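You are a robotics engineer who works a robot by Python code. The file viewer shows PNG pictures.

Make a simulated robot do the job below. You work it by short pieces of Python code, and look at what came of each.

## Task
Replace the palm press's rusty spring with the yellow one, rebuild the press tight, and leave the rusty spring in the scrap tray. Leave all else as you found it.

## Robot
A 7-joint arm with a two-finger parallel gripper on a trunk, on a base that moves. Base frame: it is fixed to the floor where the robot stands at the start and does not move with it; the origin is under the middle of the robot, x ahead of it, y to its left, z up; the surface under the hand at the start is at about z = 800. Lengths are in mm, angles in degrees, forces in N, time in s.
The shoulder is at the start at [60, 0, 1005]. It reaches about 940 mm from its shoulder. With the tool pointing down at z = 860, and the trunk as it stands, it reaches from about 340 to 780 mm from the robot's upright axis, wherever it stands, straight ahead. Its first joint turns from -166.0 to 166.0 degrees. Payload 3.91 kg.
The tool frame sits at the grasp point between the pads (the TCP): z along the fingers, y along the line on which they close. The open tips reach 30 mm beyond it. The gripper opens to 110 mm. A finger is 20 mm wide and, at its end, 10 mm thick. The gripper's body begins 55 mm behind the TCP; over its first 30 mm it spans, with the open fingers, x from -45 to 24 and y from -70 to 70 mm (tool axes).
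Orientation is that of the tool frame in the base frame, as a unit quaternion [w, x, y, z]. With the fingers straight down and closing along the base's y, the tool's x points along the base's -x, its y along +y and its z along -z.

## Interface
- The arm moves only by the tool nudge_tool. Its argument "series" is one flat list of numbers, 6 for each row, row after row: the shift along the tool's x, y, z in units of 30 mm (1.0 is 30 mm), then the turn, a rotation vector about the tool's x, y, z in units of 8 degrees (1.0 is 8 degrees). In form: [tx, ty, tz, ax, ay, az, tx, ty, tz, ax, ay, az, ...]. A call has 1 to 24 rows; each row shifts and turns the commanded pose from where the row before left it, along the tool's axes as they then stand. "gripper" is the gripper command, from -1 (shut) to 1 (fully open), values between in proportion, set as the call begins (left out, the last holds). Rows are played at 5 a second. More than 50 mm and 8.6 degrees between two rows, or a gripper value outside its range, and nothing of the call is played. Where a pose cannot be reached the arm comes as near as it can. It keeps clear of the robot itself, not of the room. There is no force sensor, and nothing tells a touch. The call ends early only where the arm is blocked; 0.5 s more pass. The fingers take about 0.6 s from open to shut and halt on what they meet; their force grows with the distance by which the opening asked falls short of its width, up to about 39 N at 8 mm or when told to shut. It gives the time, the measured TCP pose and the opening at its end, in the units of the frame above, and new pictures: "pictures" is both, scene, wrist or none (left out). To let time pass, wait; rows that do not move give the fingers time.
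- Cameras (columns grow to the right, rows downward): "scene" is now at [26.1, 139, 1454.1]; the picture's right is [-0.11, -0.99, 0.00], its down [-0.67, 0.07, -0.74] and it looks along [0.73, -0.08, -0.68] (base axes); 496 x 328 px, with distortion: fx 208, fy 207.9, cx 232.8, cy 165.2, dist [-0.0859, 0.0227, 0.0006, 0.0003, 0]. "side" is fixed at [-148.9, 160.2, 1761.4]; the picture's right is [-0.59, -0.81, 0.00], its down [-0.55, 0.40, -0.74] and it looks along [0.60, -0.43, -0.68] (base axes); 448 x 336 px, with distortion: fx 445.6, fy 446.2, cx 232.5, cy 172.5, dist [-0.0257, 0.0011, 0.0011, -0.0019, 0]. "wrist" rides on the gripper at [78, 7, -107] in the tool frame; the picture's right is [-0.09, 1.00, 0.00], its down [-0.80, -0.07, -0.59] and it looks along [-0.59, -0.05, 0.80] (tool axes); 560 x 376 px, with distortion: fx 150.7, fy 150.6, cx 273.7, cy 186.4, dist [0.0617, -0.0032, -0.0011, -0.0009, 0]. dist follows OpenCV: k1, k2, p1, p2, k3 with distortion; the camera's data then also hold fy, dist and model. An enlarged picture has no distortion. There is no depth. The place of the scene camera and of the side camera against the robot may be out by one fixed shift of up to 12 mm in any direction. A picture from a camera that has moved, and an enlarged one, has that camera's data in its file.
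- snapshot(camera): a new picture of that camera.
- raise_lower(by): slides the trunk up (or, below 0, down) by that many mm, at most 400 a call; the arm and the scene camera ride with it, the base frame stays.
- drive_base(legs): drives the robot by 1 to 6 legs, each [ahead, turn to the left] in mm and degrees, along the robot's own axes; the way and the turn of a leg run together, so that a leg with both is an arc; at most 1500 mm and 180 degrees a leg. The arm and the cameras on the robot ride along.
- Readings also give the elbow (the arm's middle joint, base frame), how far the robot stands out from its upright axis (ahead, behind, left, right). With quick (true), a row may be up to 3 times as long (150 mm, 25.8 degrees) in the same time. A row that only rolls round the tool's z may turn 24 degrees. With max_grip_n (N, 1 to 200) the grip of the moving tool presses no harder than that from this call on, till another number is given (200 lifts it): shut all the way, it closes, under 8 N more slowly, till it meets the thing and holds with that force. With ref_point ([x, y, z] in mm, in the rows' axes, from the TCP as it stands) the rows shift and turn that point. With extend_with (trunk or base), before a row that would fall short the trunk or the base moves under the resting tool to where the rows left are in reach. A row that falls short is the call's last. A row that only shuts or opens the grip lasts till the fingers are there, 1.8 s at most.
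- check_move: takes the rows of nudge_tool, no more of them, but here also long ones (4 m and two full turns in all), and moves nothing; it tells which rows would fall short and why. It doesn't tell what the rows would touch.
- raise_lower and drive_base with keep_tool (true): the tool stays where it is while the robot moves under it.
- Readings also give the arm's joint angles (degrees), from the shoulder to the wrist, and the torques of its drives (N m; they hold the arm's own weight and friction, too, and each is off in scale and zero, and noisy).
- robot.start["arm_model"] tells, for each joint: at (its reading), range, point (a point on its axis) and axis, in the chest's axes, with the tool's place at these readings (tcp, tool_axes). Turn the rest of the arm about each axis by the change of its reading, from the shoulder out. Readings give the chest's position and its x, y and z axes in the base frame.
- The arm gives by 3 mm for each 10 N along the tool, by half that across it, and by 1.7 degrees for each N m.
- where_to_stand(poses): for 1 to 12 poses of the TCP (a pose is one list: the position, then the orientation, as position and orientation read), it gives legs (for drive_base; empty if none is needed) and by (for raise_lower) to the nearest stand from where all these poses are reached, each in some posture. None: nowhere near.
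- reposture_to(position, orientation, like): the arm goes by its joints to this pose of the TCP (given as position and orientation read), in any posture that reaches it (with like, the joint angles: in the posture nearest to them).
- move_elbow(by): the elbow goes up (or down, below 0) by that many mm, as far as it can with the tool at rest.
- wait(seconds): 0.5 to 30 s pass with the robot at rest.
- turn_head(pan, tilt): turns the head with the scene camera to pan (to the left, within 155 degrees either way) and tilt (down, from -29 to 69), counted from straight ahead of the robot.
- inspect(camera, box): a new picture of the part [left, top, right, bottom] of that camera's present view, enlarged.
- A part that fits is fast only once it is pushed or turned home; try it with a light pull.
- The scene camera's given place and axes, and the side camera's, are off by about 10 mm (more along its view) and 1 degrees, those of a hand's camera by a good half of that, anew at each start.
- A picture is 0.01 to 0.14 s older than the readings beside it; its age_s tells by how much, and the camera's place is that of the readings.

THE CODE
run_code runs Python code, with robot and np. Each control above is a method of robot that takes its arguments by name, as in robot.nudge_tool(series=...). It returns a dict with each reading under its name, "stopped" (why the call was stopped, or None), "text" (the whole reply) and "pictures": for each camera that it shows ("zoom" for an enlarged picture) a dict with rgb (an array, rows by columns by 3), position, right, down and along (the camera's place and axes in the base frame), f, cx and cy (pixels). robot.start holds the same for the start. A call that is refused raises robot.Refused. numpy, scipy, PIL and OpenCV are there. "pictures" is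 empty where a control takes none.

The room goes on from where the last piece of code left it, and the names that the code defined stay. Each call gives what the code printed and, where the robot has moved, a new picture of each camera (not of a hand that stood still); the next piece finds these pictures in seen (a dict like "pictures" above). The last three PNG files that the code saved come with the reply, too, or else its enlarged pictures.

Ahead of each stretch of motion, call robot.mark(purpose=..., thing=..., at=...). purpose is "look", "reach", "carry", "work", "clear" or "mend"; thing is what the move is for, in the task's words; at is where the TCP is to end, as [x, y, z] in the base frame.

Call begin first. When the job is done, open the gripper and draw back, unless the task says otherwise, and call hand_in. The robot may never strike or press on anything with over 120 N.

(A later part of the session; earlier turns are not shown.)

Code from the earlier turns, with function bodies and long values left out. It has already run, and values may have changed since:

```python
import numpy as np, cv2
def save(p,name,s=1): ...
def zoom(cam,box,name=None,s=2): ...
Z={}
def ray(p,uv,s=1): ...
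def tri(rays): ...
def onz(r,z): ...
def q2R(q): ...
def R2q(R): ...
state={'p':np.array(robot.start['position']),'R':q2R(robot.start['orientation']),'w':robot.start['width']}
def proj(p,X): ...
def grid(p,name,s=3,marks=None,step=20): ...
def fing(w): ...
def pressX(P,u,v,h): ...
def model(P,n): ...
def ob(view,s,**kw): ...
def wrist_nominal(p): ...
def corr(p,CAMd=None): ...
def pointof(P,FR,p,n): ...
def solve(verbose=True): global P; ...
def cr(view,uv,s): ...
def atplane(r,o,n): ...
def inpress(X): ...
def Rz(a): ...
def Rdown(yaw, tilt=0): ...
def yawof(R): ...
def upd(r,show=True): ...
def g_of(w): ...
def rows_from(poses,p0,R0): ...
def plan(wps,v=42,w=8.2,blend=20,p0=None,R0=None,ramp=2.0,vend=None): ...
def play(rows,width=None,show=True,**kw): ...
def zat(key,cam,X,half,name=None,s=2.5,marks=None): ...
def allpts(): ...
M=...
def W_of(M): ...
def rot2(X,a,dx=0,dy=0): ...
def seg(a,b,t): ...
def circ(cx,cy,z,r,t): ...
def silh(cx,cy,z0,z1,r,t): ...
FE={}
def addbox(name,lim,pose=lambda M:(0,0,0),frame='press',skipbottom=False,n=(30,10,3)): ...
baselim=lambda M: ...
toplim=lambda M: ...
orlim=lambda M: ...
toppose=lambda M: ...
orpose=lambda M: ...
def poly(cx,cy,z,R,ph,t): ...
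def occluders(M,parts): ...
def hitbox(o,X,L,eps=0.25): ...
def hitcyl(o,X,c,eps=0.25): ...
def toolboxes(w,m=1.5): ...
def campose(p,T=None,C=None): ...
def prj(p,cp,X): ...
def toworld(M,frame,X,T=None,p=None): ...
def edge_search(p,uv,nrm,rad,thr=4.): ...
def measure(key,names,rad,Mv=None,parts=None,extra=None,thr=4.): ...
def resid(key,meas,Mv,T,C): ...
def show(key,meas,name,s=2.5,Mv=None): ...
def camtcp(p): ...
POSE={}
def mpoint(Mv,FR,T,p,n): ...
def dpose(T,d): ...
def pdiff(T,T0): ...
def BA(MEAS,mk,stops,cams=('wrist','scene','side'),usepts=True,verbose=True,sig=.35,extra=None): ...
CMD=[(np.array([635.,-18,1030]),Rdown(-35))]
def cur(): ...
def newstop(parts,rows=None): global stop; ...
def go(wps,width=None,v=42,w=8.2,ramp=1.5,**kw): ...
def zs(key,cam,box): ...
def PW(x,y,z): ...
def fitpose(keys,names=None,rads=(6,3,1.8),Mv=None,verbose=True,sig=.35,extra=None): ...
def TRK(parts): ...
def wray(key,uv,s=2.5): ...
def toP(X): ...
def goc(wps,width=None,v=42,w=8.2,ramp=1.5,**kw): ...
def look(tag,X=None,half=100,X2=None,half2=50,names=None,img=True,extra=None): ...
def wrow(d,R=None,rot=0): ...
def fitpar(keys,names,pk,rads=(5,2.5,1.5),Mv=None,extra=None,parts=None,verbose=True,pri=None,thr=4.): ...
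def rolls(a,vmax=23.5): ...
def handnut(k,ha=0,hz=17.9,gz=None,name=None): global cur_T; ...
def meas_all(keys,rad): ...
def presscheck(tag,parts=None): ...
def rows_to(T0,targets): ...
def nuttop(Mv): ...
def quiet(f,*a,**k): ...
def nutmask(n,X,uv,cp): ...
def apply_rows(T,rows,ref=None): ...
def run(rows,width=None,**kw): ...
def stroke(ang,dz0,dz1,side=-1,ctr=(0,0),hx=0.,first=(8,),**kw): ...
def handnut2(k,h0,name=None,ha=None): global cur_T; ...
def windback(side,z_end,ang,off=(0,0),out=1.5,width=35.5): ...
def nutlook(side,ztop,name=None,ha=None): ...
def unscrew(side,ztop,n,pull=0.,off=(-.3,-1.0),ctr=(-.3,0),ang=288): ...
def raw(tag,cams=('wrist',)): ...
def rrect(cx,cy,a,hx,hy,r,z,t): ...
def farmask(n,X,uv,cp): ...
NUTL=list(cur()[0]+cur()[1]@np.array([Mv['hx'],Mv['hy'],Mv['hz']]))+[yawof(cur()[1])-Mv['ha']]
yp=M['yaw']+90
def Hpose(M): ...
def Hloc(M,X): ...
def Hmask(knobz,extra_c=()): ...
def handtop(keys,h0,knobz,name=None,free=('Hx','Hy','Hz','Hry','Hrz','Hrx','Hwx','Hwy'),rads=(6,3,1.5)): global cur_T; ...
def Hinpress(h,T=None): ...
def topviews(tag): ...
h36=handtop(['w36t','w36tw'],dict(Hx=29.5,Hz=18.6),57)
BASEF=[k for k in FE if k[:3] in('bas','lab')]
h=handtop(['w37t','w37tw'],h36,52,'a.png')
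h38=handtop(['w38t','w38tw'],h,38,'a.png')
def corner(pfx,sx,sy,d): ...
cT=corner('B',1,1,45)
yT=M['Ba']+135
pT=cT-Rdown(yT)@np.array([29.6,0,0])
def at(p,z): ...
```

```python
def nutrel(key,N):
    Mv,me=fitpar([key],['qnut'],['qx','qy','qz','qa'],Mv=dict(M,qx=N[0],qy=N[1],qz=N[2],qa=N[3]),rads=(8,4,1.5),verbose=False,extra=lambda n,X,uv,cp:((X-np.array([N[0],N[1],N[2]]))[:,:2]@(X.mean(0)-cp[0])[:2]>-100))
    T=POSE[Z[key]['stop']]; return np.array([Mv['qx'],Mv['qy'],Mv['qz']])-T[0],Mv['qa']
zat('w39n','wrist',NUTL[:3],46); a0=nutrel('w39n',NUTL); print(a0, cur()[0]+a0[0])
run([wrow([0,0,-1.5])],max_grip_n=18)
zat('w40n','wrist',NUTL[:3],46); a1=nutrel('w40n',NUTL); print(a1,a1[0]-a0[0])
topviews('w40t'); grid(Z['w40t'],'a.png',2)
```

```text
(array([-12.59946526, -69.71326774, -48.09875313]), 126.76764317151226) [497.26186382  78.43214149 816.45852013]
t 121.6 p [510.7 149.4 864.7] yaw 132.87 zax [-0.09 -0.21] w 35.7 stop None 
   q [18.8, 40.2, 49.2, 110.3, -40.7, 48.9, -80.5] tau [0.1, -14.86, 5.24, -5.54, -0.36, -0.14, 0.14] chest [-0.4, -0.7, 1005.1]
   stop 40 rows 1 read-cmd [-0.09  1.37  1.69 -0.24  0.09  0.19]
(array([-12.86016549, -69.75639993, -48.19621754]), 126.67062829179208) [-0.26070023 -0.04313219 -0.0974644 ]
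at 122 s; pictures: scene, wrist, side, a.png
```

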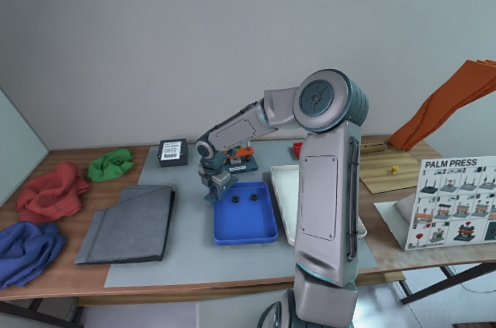

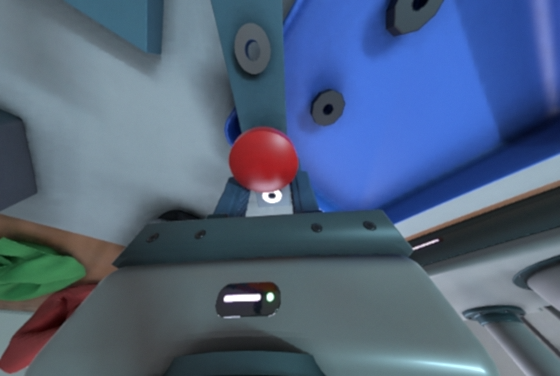

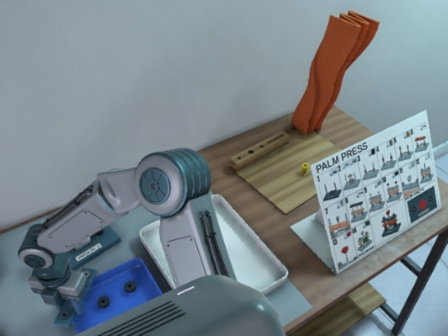

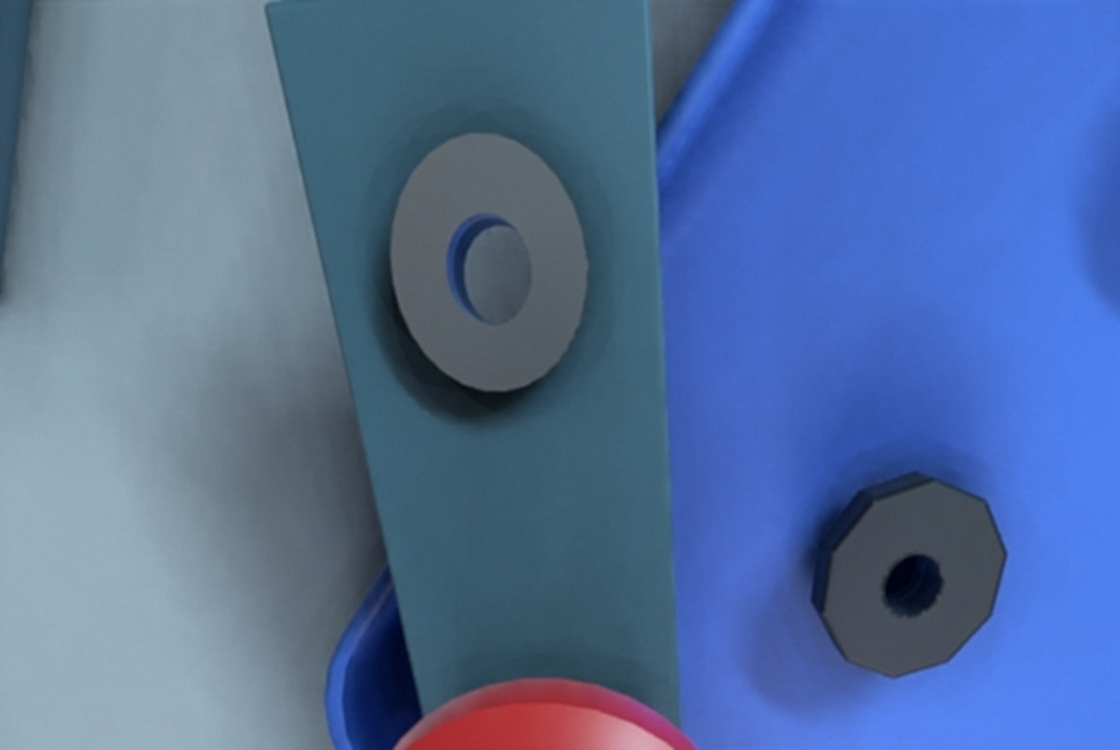

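```python
robot.mark(purpose='clear',thing='top plate',at=at(pT,900).round().tolist())
run([wrow([0,0,1.4]),np.zeros(6)],width=46)
state['held']=[]
topviews('w41t'); zs('w41l','wrist',[226,160,320,223]); h41=handtop(['w41t','w41tw'],dict(h38,Hry=0,Hz=18.6),42,'c.png'); TOPPARK=(CMD[-1],cur(),h41)
robot.mark(purpose='reach',thing='orange plate of the palm press',at=PW(0,22,97.3).round().tolist())
goc([(at(pT,925),Rdown(yT)),([600,115,985],Rdown(112)),(PW(-5,22,178),Rdown(yp)),(PW(0,21.5,150),Rdown(yp)),(PW(0,21.5,115),None,25),(PW(0.3,21.5,97.0),None,10)],width=45,max_grip_n=200)
for s,nm in((1,'L'),(-1,'R')):
    FE['post'+nm]=('sil','press',lambda M,t,s=s:silh(0,s*M['pd'],M['ozt']+3,M['tzb']-2,M['pr'],t),8,lambda M,s=s:(0,s*M['pd'],M['pr']))
zat('w42','wrist',PW(0,-15,60),140); topviews('w42t'); me=fitpose(['w42','w42t']); show('w42',me['w42'],'a.png',2)
zat('s42','scene',at(cT,850),42,'b.png',2.5);
```

```text
t 122.3 p [510.9 149.3 864.6] yaw 132.87 zax [ 0.01 -0.26] w 45.5 stop None 
   q [18.8, 40.1, 49.1, 110.4, -40.7, 48.7, -80.5] tau [-0.73, -15.01, 5.25, -4.69, -0.15, 0.06, 0.16] chest [-0.2, -0.7, 1005.1]
   stop 41 rows 2 read-cmd [ 0.06  1.14  0.02 -0.21 -0.06  0.22]
    Hx=32.91(0.88) Hy=-5.01(0.13) Hz=-21.22(0.60) Hry=-26.49(0.24) Hrz=4.40(0.12) Hrx=0.10(0.14) Hwx=-0.08(0.99) Hwy=1.18(0.04) | med 0.54 n 85
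t 125.2 p [690.5  76.2 899.2] yaw 97.54 zax [-0.01  0.16] w 45.5 stop None 
   q [14.3, 53.6, 40.1, 70.0, -33.9, 67.8, -71.0] tau [-0.56, -21.78, 5.46, -6.85, -0.1, 0.2, 0.11] chest [-0.1, -0.7, 1004.3]
   stop 42 rows 12 read-cmd [-0.27  1.15 -0.91  0.19 -0.04  0.44]
fit [690.09  76.53 898.46] inpress [ 0.   22.54 95.2 ] yaw 97.33 zax [-0.36  0.17] | med 0.24 n 209 sd [0.06 0.06 0.16 0.11 0.05 0.04]
    -tcp [-0.41  0.33 -0.74  0.01  0.35 -0.21] -cam [ 0.24 -0.85 -1.15 -0.06  0.45 -0.  ] -cmd [-0.42  1.   -1.8   0.17  0.36  0.33]
at 125 s; pictures: scene, wrist, side, c.png, a.png, b.png
```

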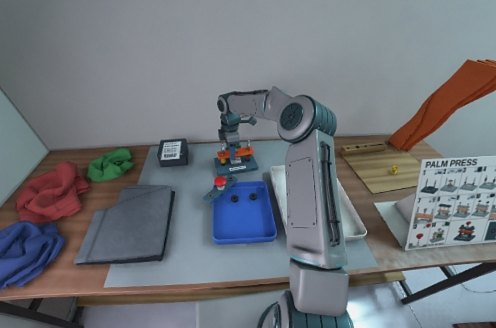

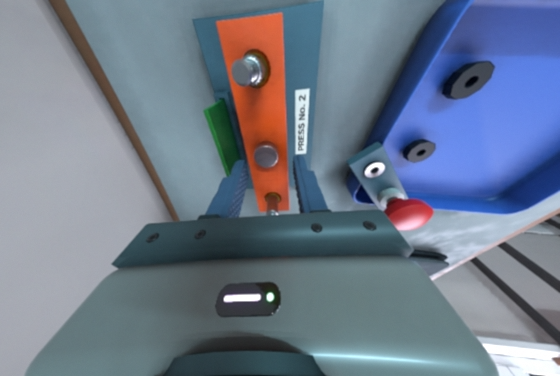

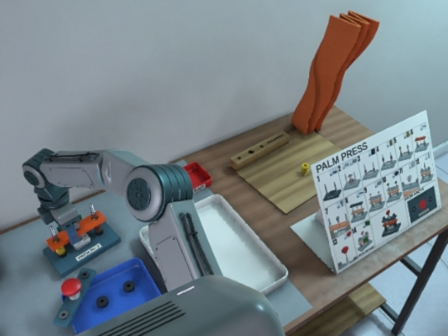

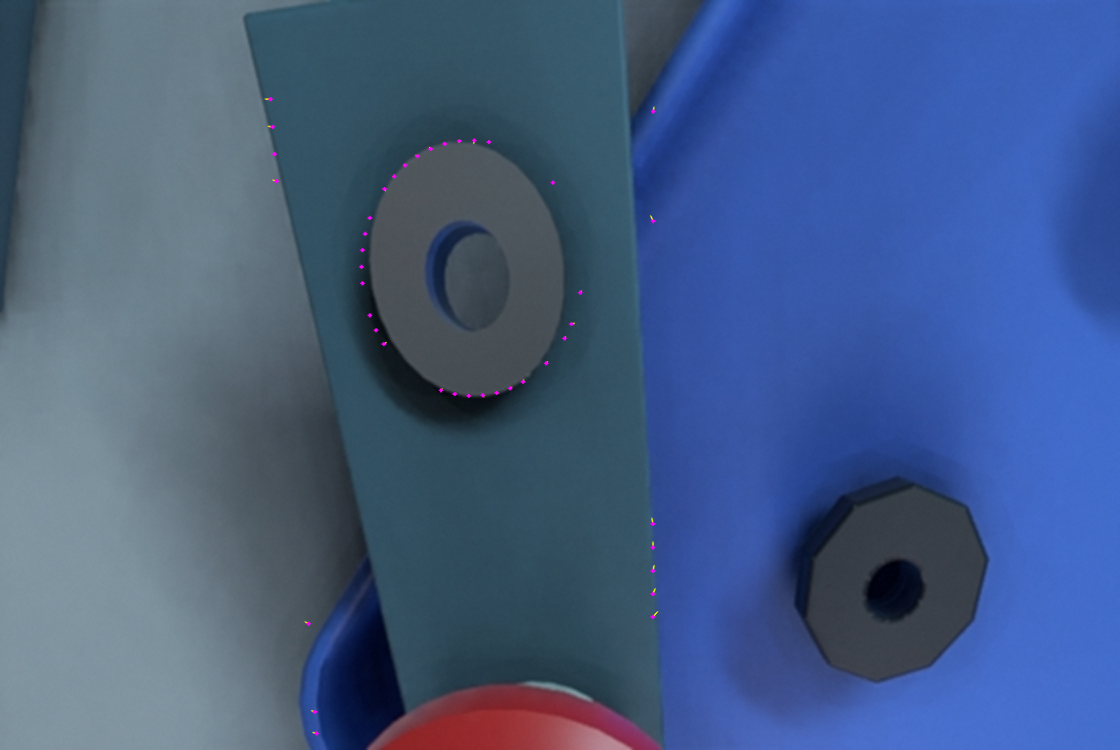

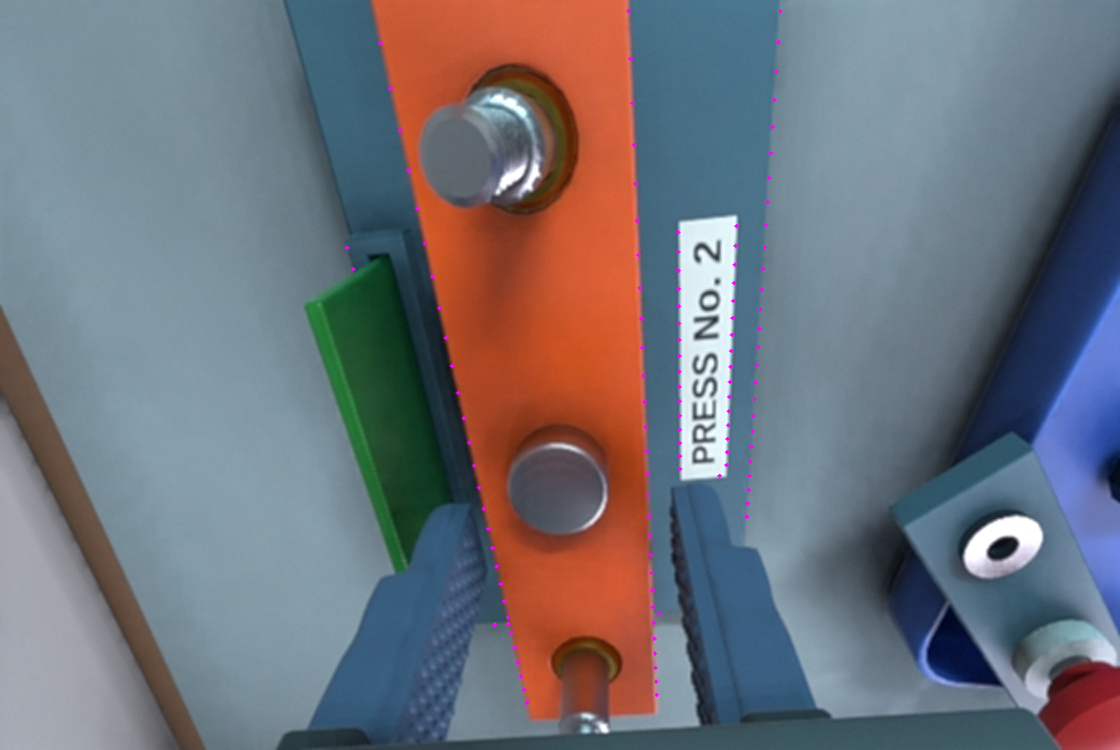

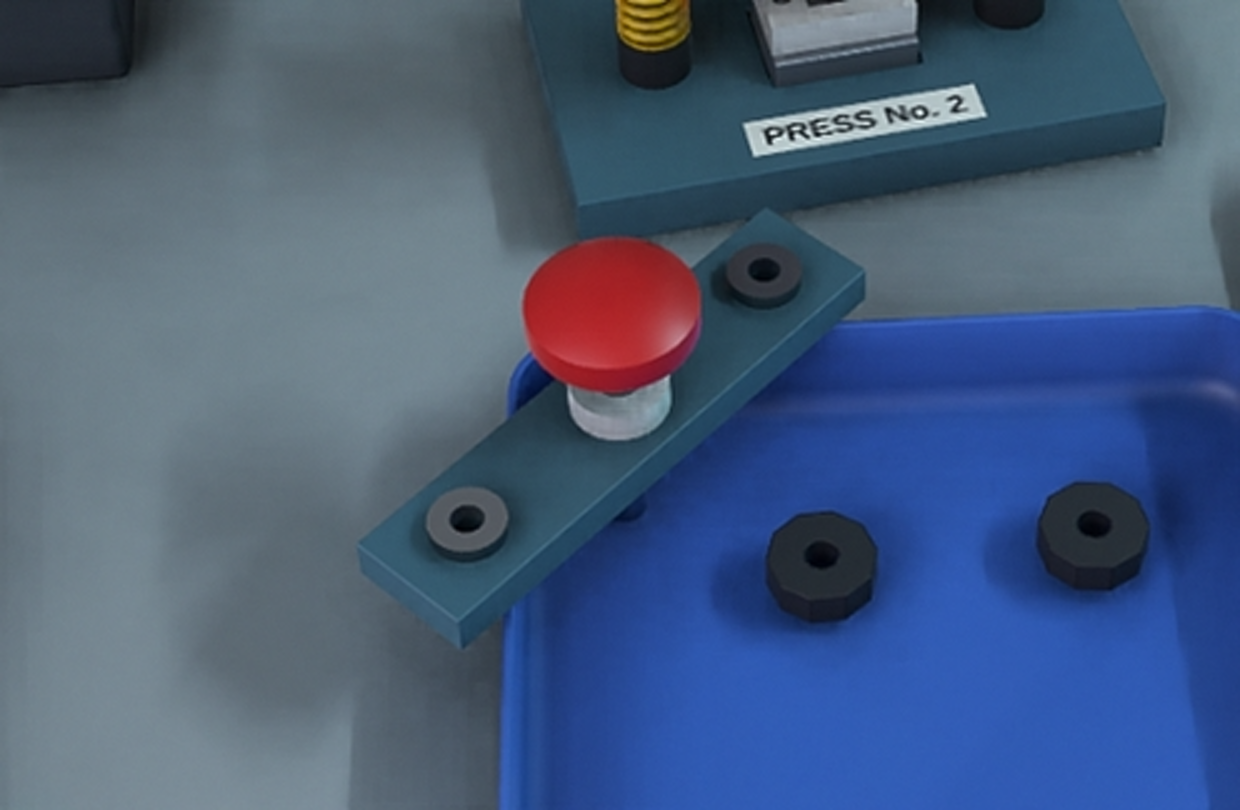

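```python
run([wrow([0.2,-.5,3.0])])
zat('w43','wrist',PW(0,-15,60),140); topviews('w43t'); fitpose(['w43','w43t'])
zat('w43p','wrist',PW(0,-M['pd'],95),46); zs('w43l','wrist',[226,150,320,213])
M.update(Or=9.,bro=8.,bri=6.5,brz=79.,hdr=9.6,hdz=87.)
for s,nm in((1,'L'),(-1,'R')):
    FE['ohole'+nm]=('loop','press',lambda M,t,s=s:circ(M['ox'],s*M['pd']+M['oy'],M['ozt']+.02,M['Or'],t),48)
Mv,me=fitpar(['w43p'],['tipR'],['tipr','thz'],rads=(3,1.5))
Mv2,me2=fitpar(['w43p','w43l'],['oholeR','oholeL'],['Or','ox','oy'],rads=(3,1.5))
show('w43p',me['w43p']+me2['w43p'],'a.png',2,dict(Mv2,tipr=Mv['tipr'],thz=Mv['thz'])); show('w43l',me2['w43l'],'b.png',2,Mv2)
```

```text
t 125.6 p [690.2  76.  902.4] yaw 97.54 zax [-0.01  0.16] w 45.5 stop None 
   q [14.3, 53.4, 40.2, 69.8, -33.7, 68.1, -71.2] tau [-0.1, -21.64, 6.08, -6.58, -0.06, 0.16, 0.08] chest [-0.1, -0.7, 1004.3]
   stop 43 rows 1 read-cmd [-0.3   0.54 -0.68  0.22 -0.05  0.48]
fit [689.61  74.99 902.91] inpress [-0.66 21.07 99.65] yaw 97.31 zax [0.36 0.05] | med 0.24 n 222 sd [0.08 0.05 0.16 0.04 0.06 0.03]
    -tcp [-0.59 -1.01  0.51 -0.11 -0.37 -0.23] -cam [-0.89 -0.36  0.05 -0.22 -0.24 -0.1 ] -cmd [-1.1  -0.04 -0.35  0.05 -0.36  0.31]
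    tipr=3.18(0.02) thz=129.62(0.11) | med 1.10 n 13
    Or=9.20(0.01) ox=-0.20(0.02) oy=0.09(0.01) | med 0.81 n 74
at 126 s; pictures: scene, wrist, side, a.png, b.png
```

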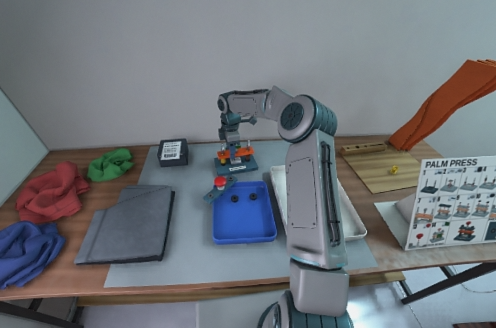

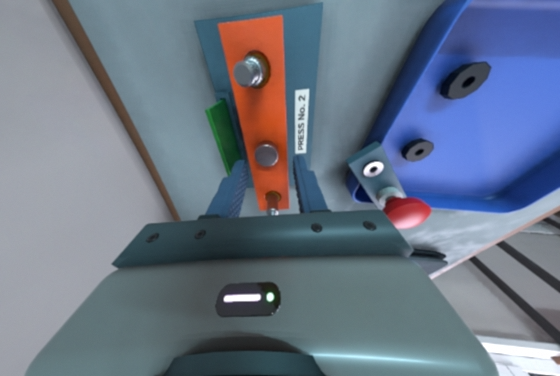

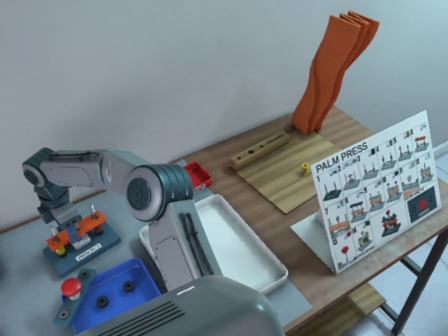

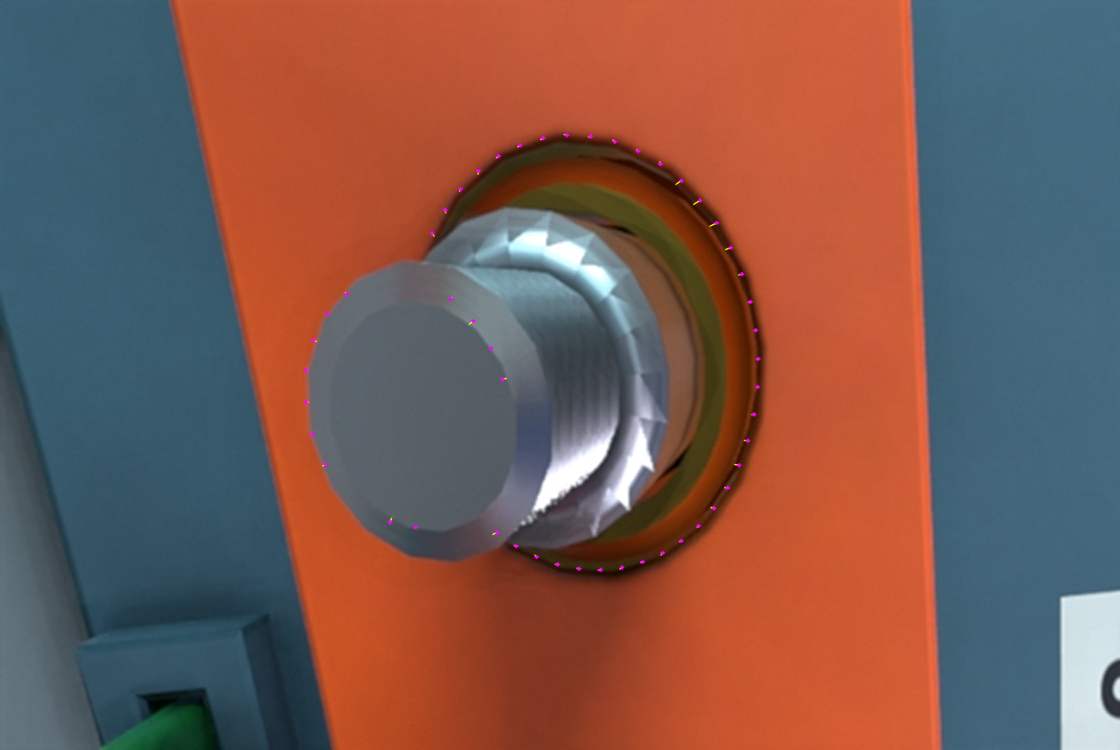

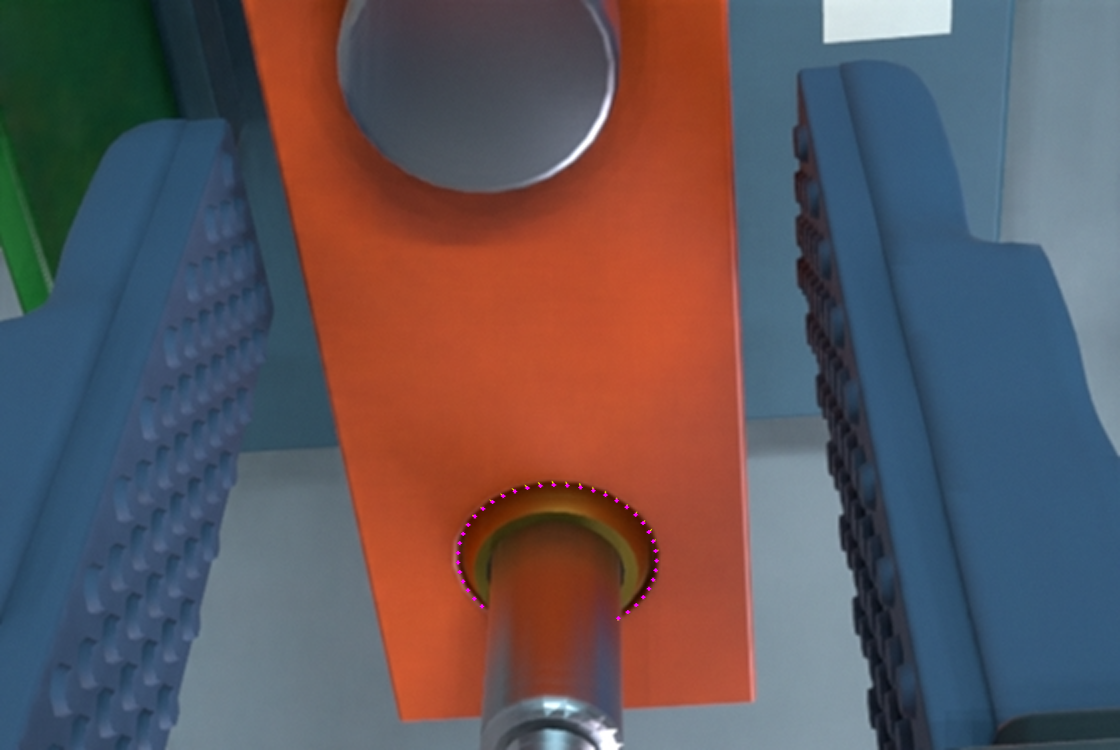

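```python
M.update(tipr=3.0,thz=129.6,tcz=128.6)
for s,nm in((1,'L'),(-1,'R')):
    FE['tipo'+nm]=('loop','press',lambda M,t,s=s:circ(0,s*M['pd'],M['tcz'],M['thr'],t),32)
    FE['stud'+nm]=('sil','press',lambda M,t,s=s:silh(0,s*M['pd'],M['tzb']+1,M['thz']-1.5,M['thr'],t),14,lambda M,s=s:(0,s*M['pd'],M['thr']))
_occ=occluders
def occluders(M,parts):
    B,C=_occ(M,parts); return B,[(c[0],c[1],c[2],c[3],c[4]-1.0) if c[4]==M['thz'] else c for c in C]
me=fitpose(['w43','w43t','w43p','w43l'],names=TRK({'or'})+['tipoR','studR'],rads=(3,2,1.2))
Mv,me2=fitpar(['w43p'],['tipR','tipoR'],['tipr','thr'],rads=(1.5,1))
show('w43p',me['w43p']+me2['w43p'],'c.png',2,Mv)
robot.mark(purpose='carry',thing='orange plate',at=[590,-100,866])
run([np.zeros(6)]+[wrow([0.2,0,a]) for a in(3,6,7,6)],width=0)
zat('s44','scene',PW(0,0,80),42,'a.png',2.5); zat('w44','wrist',PW(0,-15,60),140,'b.png',2)
```

```text
fit [689.95  74.89 902.66] inpress [-0.34 20.93 99.4 ] yaw 97.38 zax [0.03 0.08] | med 0.32 n 379 sd [0.03 0.01 0.11 0.02 0.02 0.02]
    -tcp [-0.25 -1.11  0.26 -0.08 -0.04 -0.17] -cam [-0.55 -0.46 -0.2  -0.19  0.09 -0.04] -cmd [-0.77 -0.14 -0.6   0.08 -0.03  0.38]
    tipr=3.09(0.01) thr=4.01(0.01) | med 0.53 n 29
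t 127.3 p [690.6  76.5 925. ] yaw 97.54 zax [-0.01  0.16] w 35.6 stop None 
   q [14.1, 52.2, 40.6, 68.1, -32.9, 70.6, -71.9] tau [-0.58, -22.7, 5.97, -7.66, -0.11, 0.08, 0.08] chest [0.2, -0.6, 1004.3]
   stop 44 rows 5 read-cmd [-0.41  1.83 -1.3   0.16 -0.05  0.51]
at 127 s; pictures: scene, wrist, side, c.png, a.png, b.png
```

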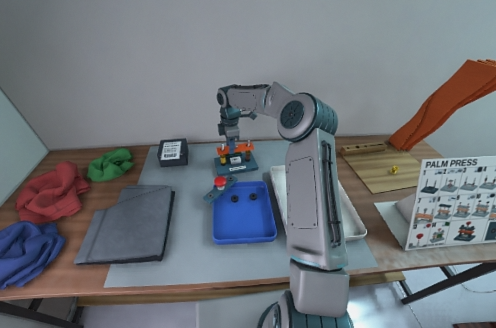

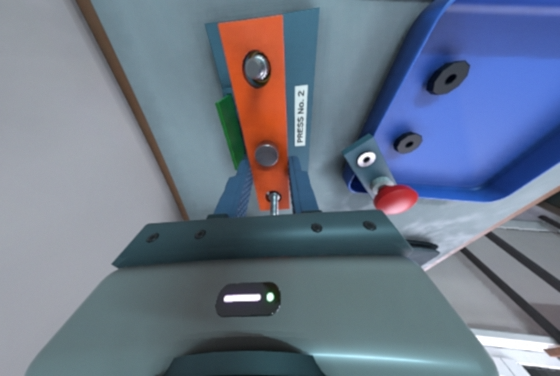

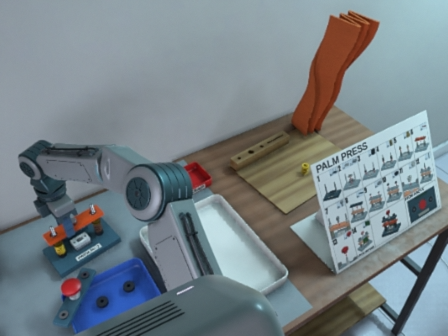

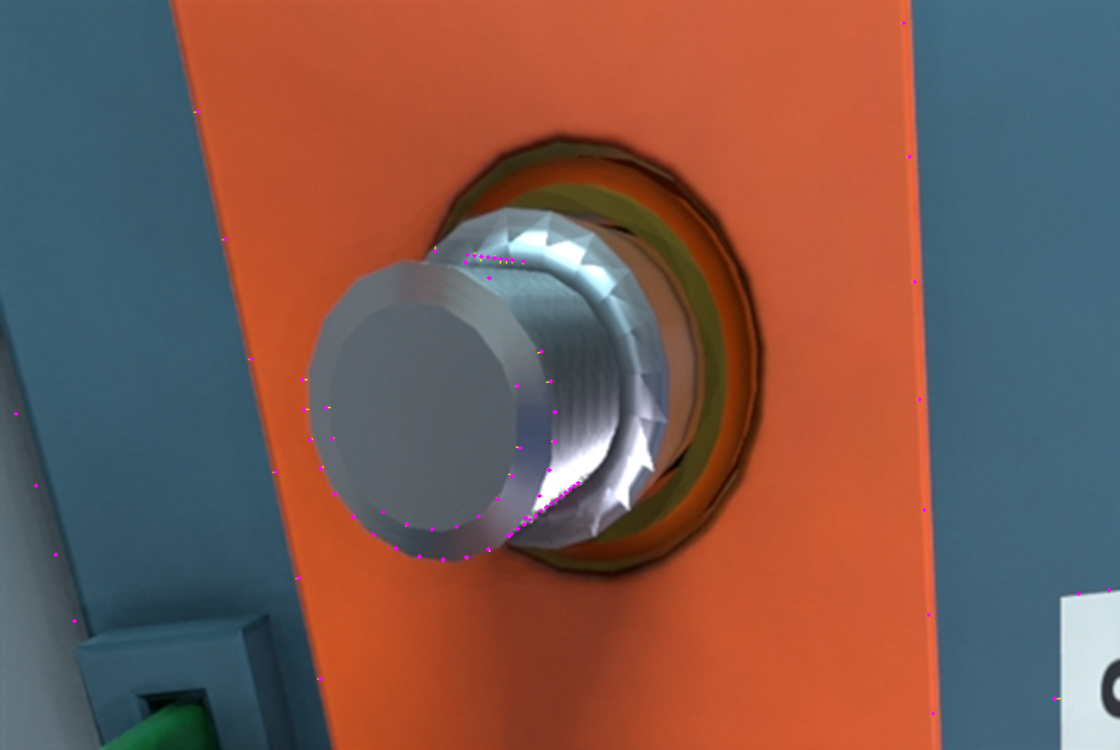

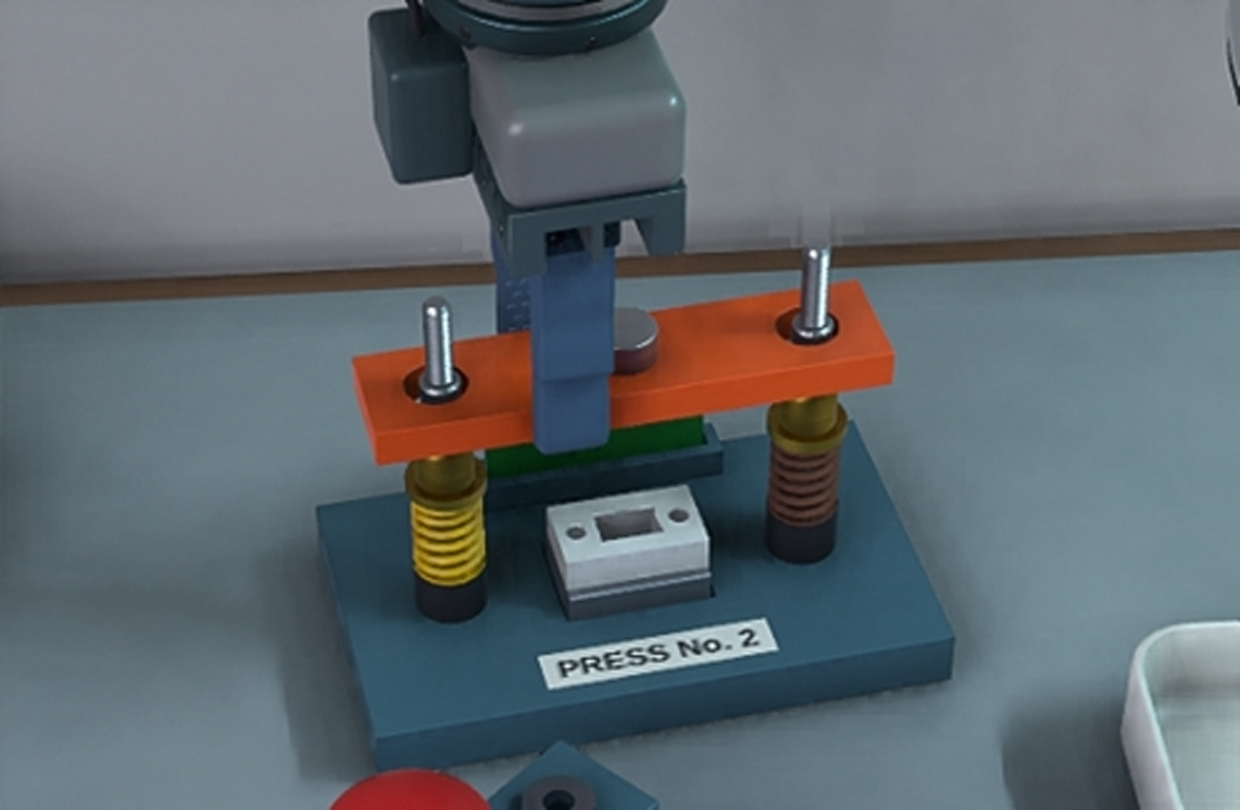

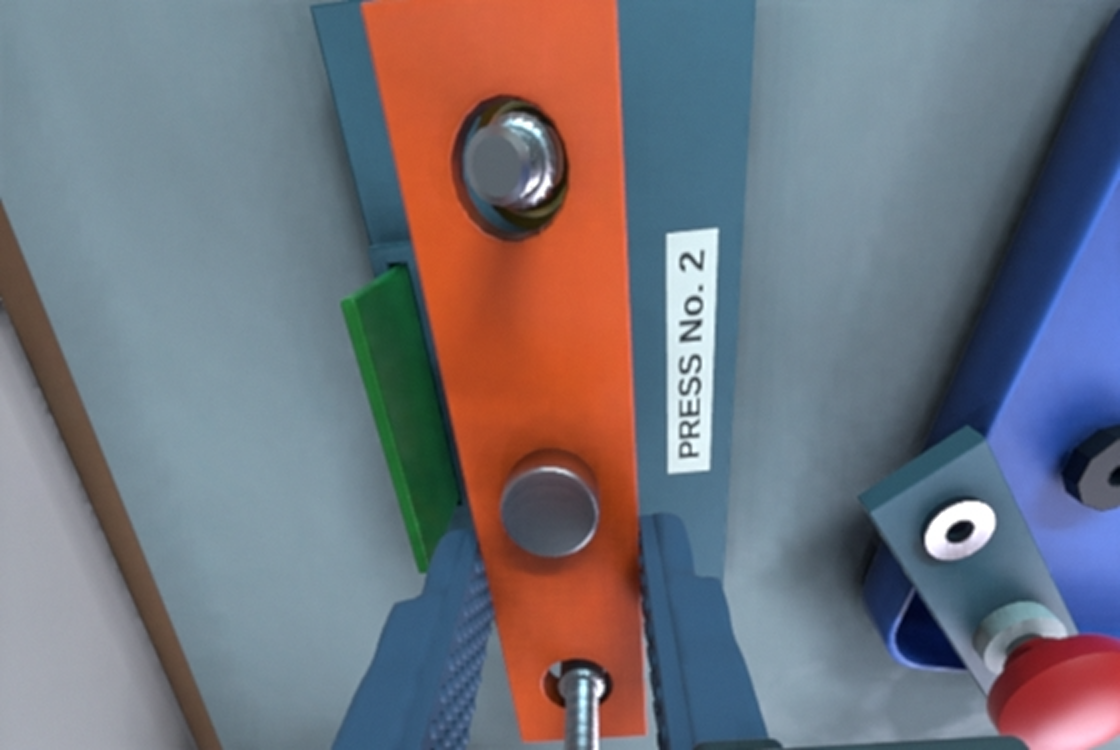

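```python
FE['Hhole0']=('loop','tool',lambda M,t:Hloc(M,circ(M['pd'],0,0,M['Or'],t)),48)
FE['Hhole1']=('loop','tool',lambda M,t:Hloc(M,circ(-M['pd'],0,0,M['Or'],t)),48)
M['Or']=9.25
state['parts']=set(); state['held']=[((-56,98),(-19,19),(19,34))]
cO=corner('W',1,1,45); yO=M['Wa']+135; pO=cO-Rdown(yO)@np.array([21,0,0]); print(cO,pO)
p0=CMD[-1][0]
goc([(at(p0,972),Rdown(yp),16),(at(p0,985)+[-8,-5,0],Rdown(yp),22),([630,-40,975],Rdown(112)),(at(pO,915),Rdown(yO)),(at(pO,880),None,16),(at(pO,866.5),None,5)],v=36,ramp=1.5)
raw('r45'); grid(Z['r45wr'],'a.png',1.5); zat('s45','scene',PW(0,0,70),42,'b.png',2.5); topviews('w45t'); zat('d45','side',PW(0,0,70),45,'c.png',2.5);
```

```text
[ 601.69407579 -114.93462882    0.        ] [587.44813402 -99.50565791   0.        ]
t 130.9 p [586.1 -99.5 868.2] yaw 132.97 zax [0.05 0.11] w 35.6 stop None 
   q [42.9, 46.3, 47.1, 97.0, -40.0, 55.1, -113.4] tau [-0.84, -16.81, 6.42, -5.33, 0.14, -0.18, 0.04] chest [-0.4, -0.8, 1004.9]
   stop 45 rows 17 read-cmd [-0.69  0.02  0.93  0.12 -0.07  0.17]
at 131 s; pictures: scene, wrist, side, a.png, b.png, c.png
```

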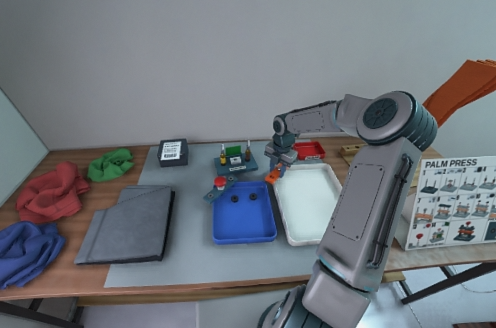

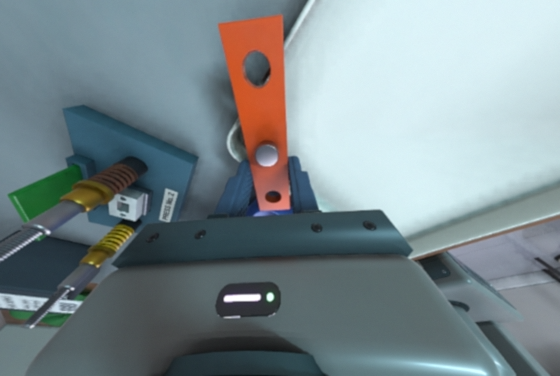

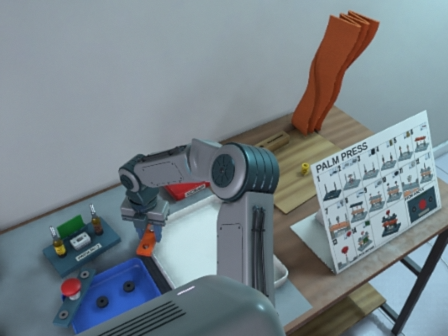

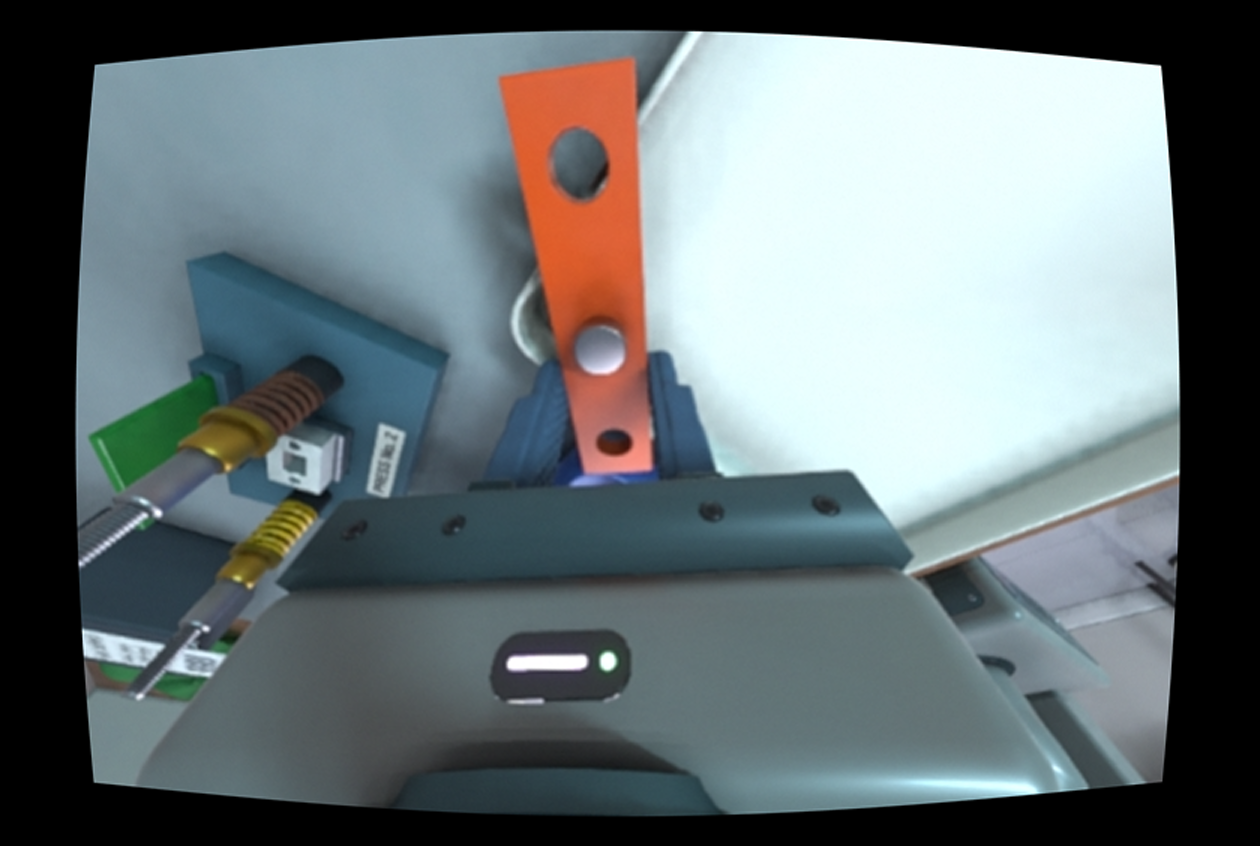

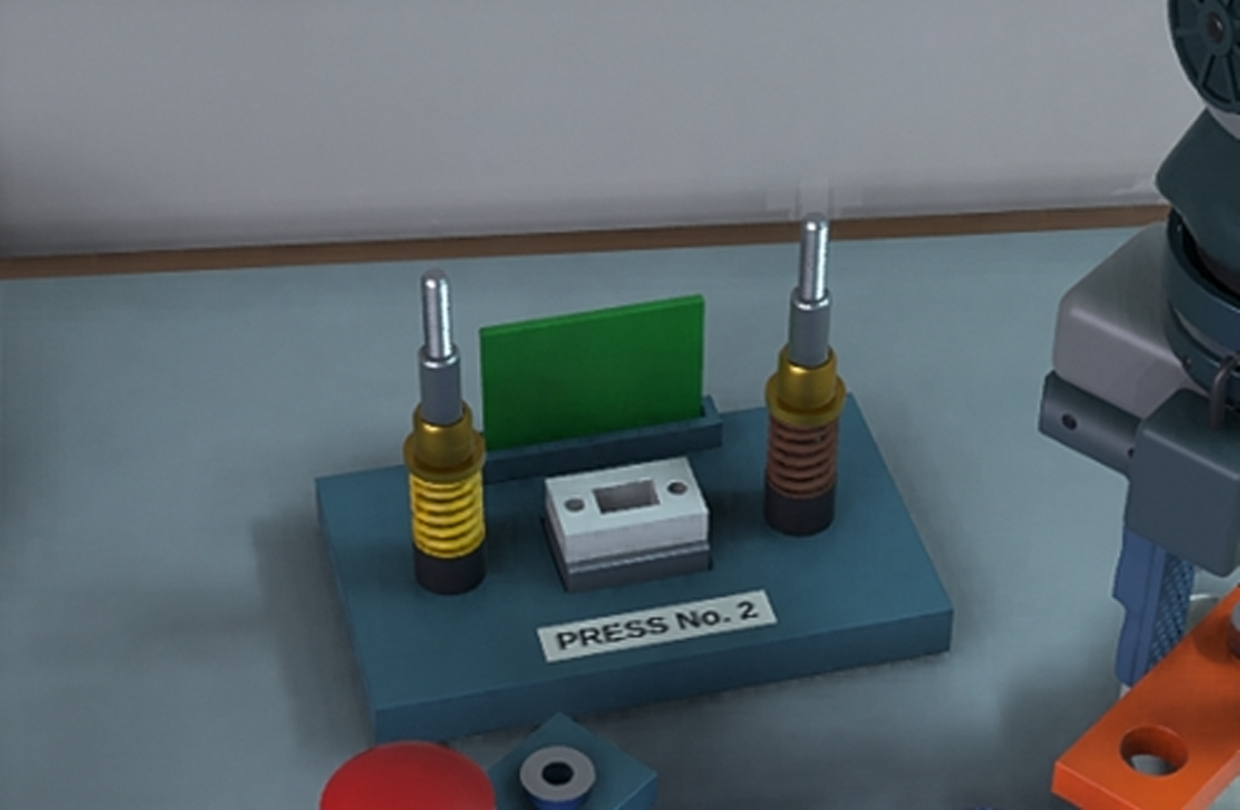

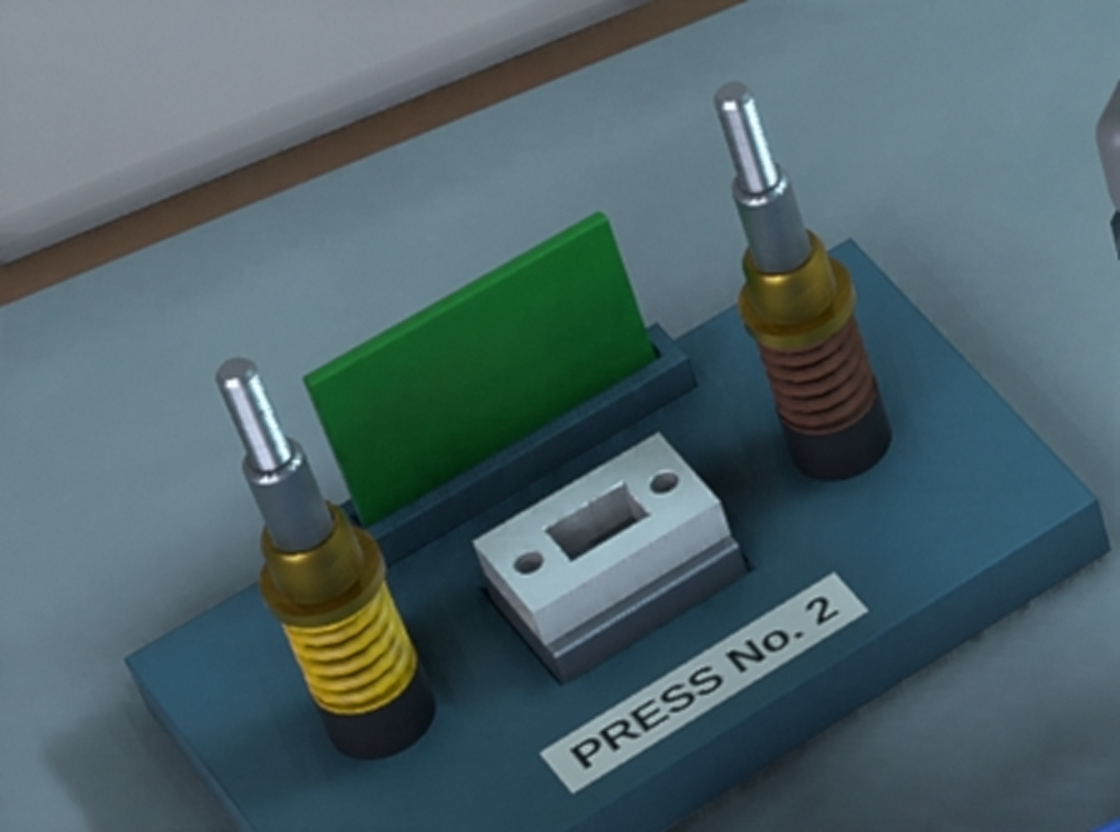

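```python
M.update(flr=12.,fl0=62.5,fl1=66.3,slr=8.9,slz=79.,sgr=10.7,spz=31.,pr=6.0,tcz=128.6)
for s,nm in((1,'L'),(-1,'R')):
    cy=lambda M,s=s:s*M['pd']
    FE['post'+nm]=('sil','press',lambda M,t,s=s:silh(0,s*M['pd'],M['slz']+3,M['tzb']-2,M['pr'],t),10,lambda M,s=s:(0,s*M['pd'],M['pr']))
    FE['sleeve'+nm]=('sil','press',lambda M,t,s=s:silh(0,s*M['pd'],M['fl1']+1,M['slz']-1.5,M['slr'],t),8,lambda M,s=s:(0,s*M['pd'],M['slr']))
    FE['fl1'+nm]=('loop','press',lambda M,t,s=s:circ(0,s*M['pd'],M['fl1'],M['flr'],t),40)
    FE['fl0'+nm]=('loop','press',lambda M,t,s=s:circ(0,s*M['pd'],M['fl0'],M['flr'],t),40)
    FE['sptop'+nm]=('loop','press',lambda M,t,s=s:circ(0,s*M['pd'],M['spz'],M['spr'],t),32)
def occluders(M,parts):
    B,C=_occ(M,parts); C=[(c[0],c[1],c[2],c[3],c[4]-1.0) if c[4]==M['thz'] else c for c in C if not(c[2]==11 and c[3]==33)]
    B=B[:2]+[(((34,51),(-41,41),(M['bt'],27)),(0,0,0)),(((40,44.5),(-35.5,35.5),(27,71.5)),(0,0,0))]+B[3:]
    if M['thz']>1:
      for s,nm in((1,'L'),(-1,'R')):
        y=s*M['pd']
        if 'nospring'+nm not in parts: C.append((0,y,M['sgr'],M['spz'],M['fl0']))
        if 'nobush'+nm not in parts: C+=[(0,y,M['flr'],M['fl0'],M['fl1']),(0,y,M['slr'],M['fl1'],M['slz']-.8)]
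    return B,C
POSTF=[a+b for a in('post','stud','tipo','spacer') for b in 'LR']
zat('w45','wrist',PW(0,-40,55),100); zat('w45b','wrist',PW(0,-M['pd'],55),55)
me=fitpose(['w45','w45b'],names=BASEF+POSTF)
show('w45',me['w45'],'a.png',2)
Mv,me=fitpar(['w45b','d45','s45'],['fl1R','fl0R','sleeveR','postR','sptopR'],['flr','fl0','fl1','slr','pr','spz'],rads=(3,1.5,1))
show('w45b',me['w45b'],'b.png',2,Mv); show('d45',me['d45'],'c.png',2.5,Mv)
```

```text
fit [586.85 -99.46 868.34] inpress [-123.91 -139.56   65.09] yaw 132.71 zax [0.3  0.04] | med 0.26 n 182 sd [0.11 0.15 0.26 0.05 0.04 0.04]
    -tcp [ 0.75  0.04  0.14 -0.06 -0.25 -0.26] -cam [-0.34 -0.09  1.57 -0.09 -0.21 -0.1 ] -cmd [-0.6   0.04  1.84  0.04 -0.3  -0.01]
    flr=11.90(0.02) fl0=62.70(0.03) fl1=66.76(0.02) slr=8.85(0.02) pr=5.91(0.02) spz=32.90(0.03) | med 0.30 n 298
at 131 s; pictures: a.png, b.png, c.png
```

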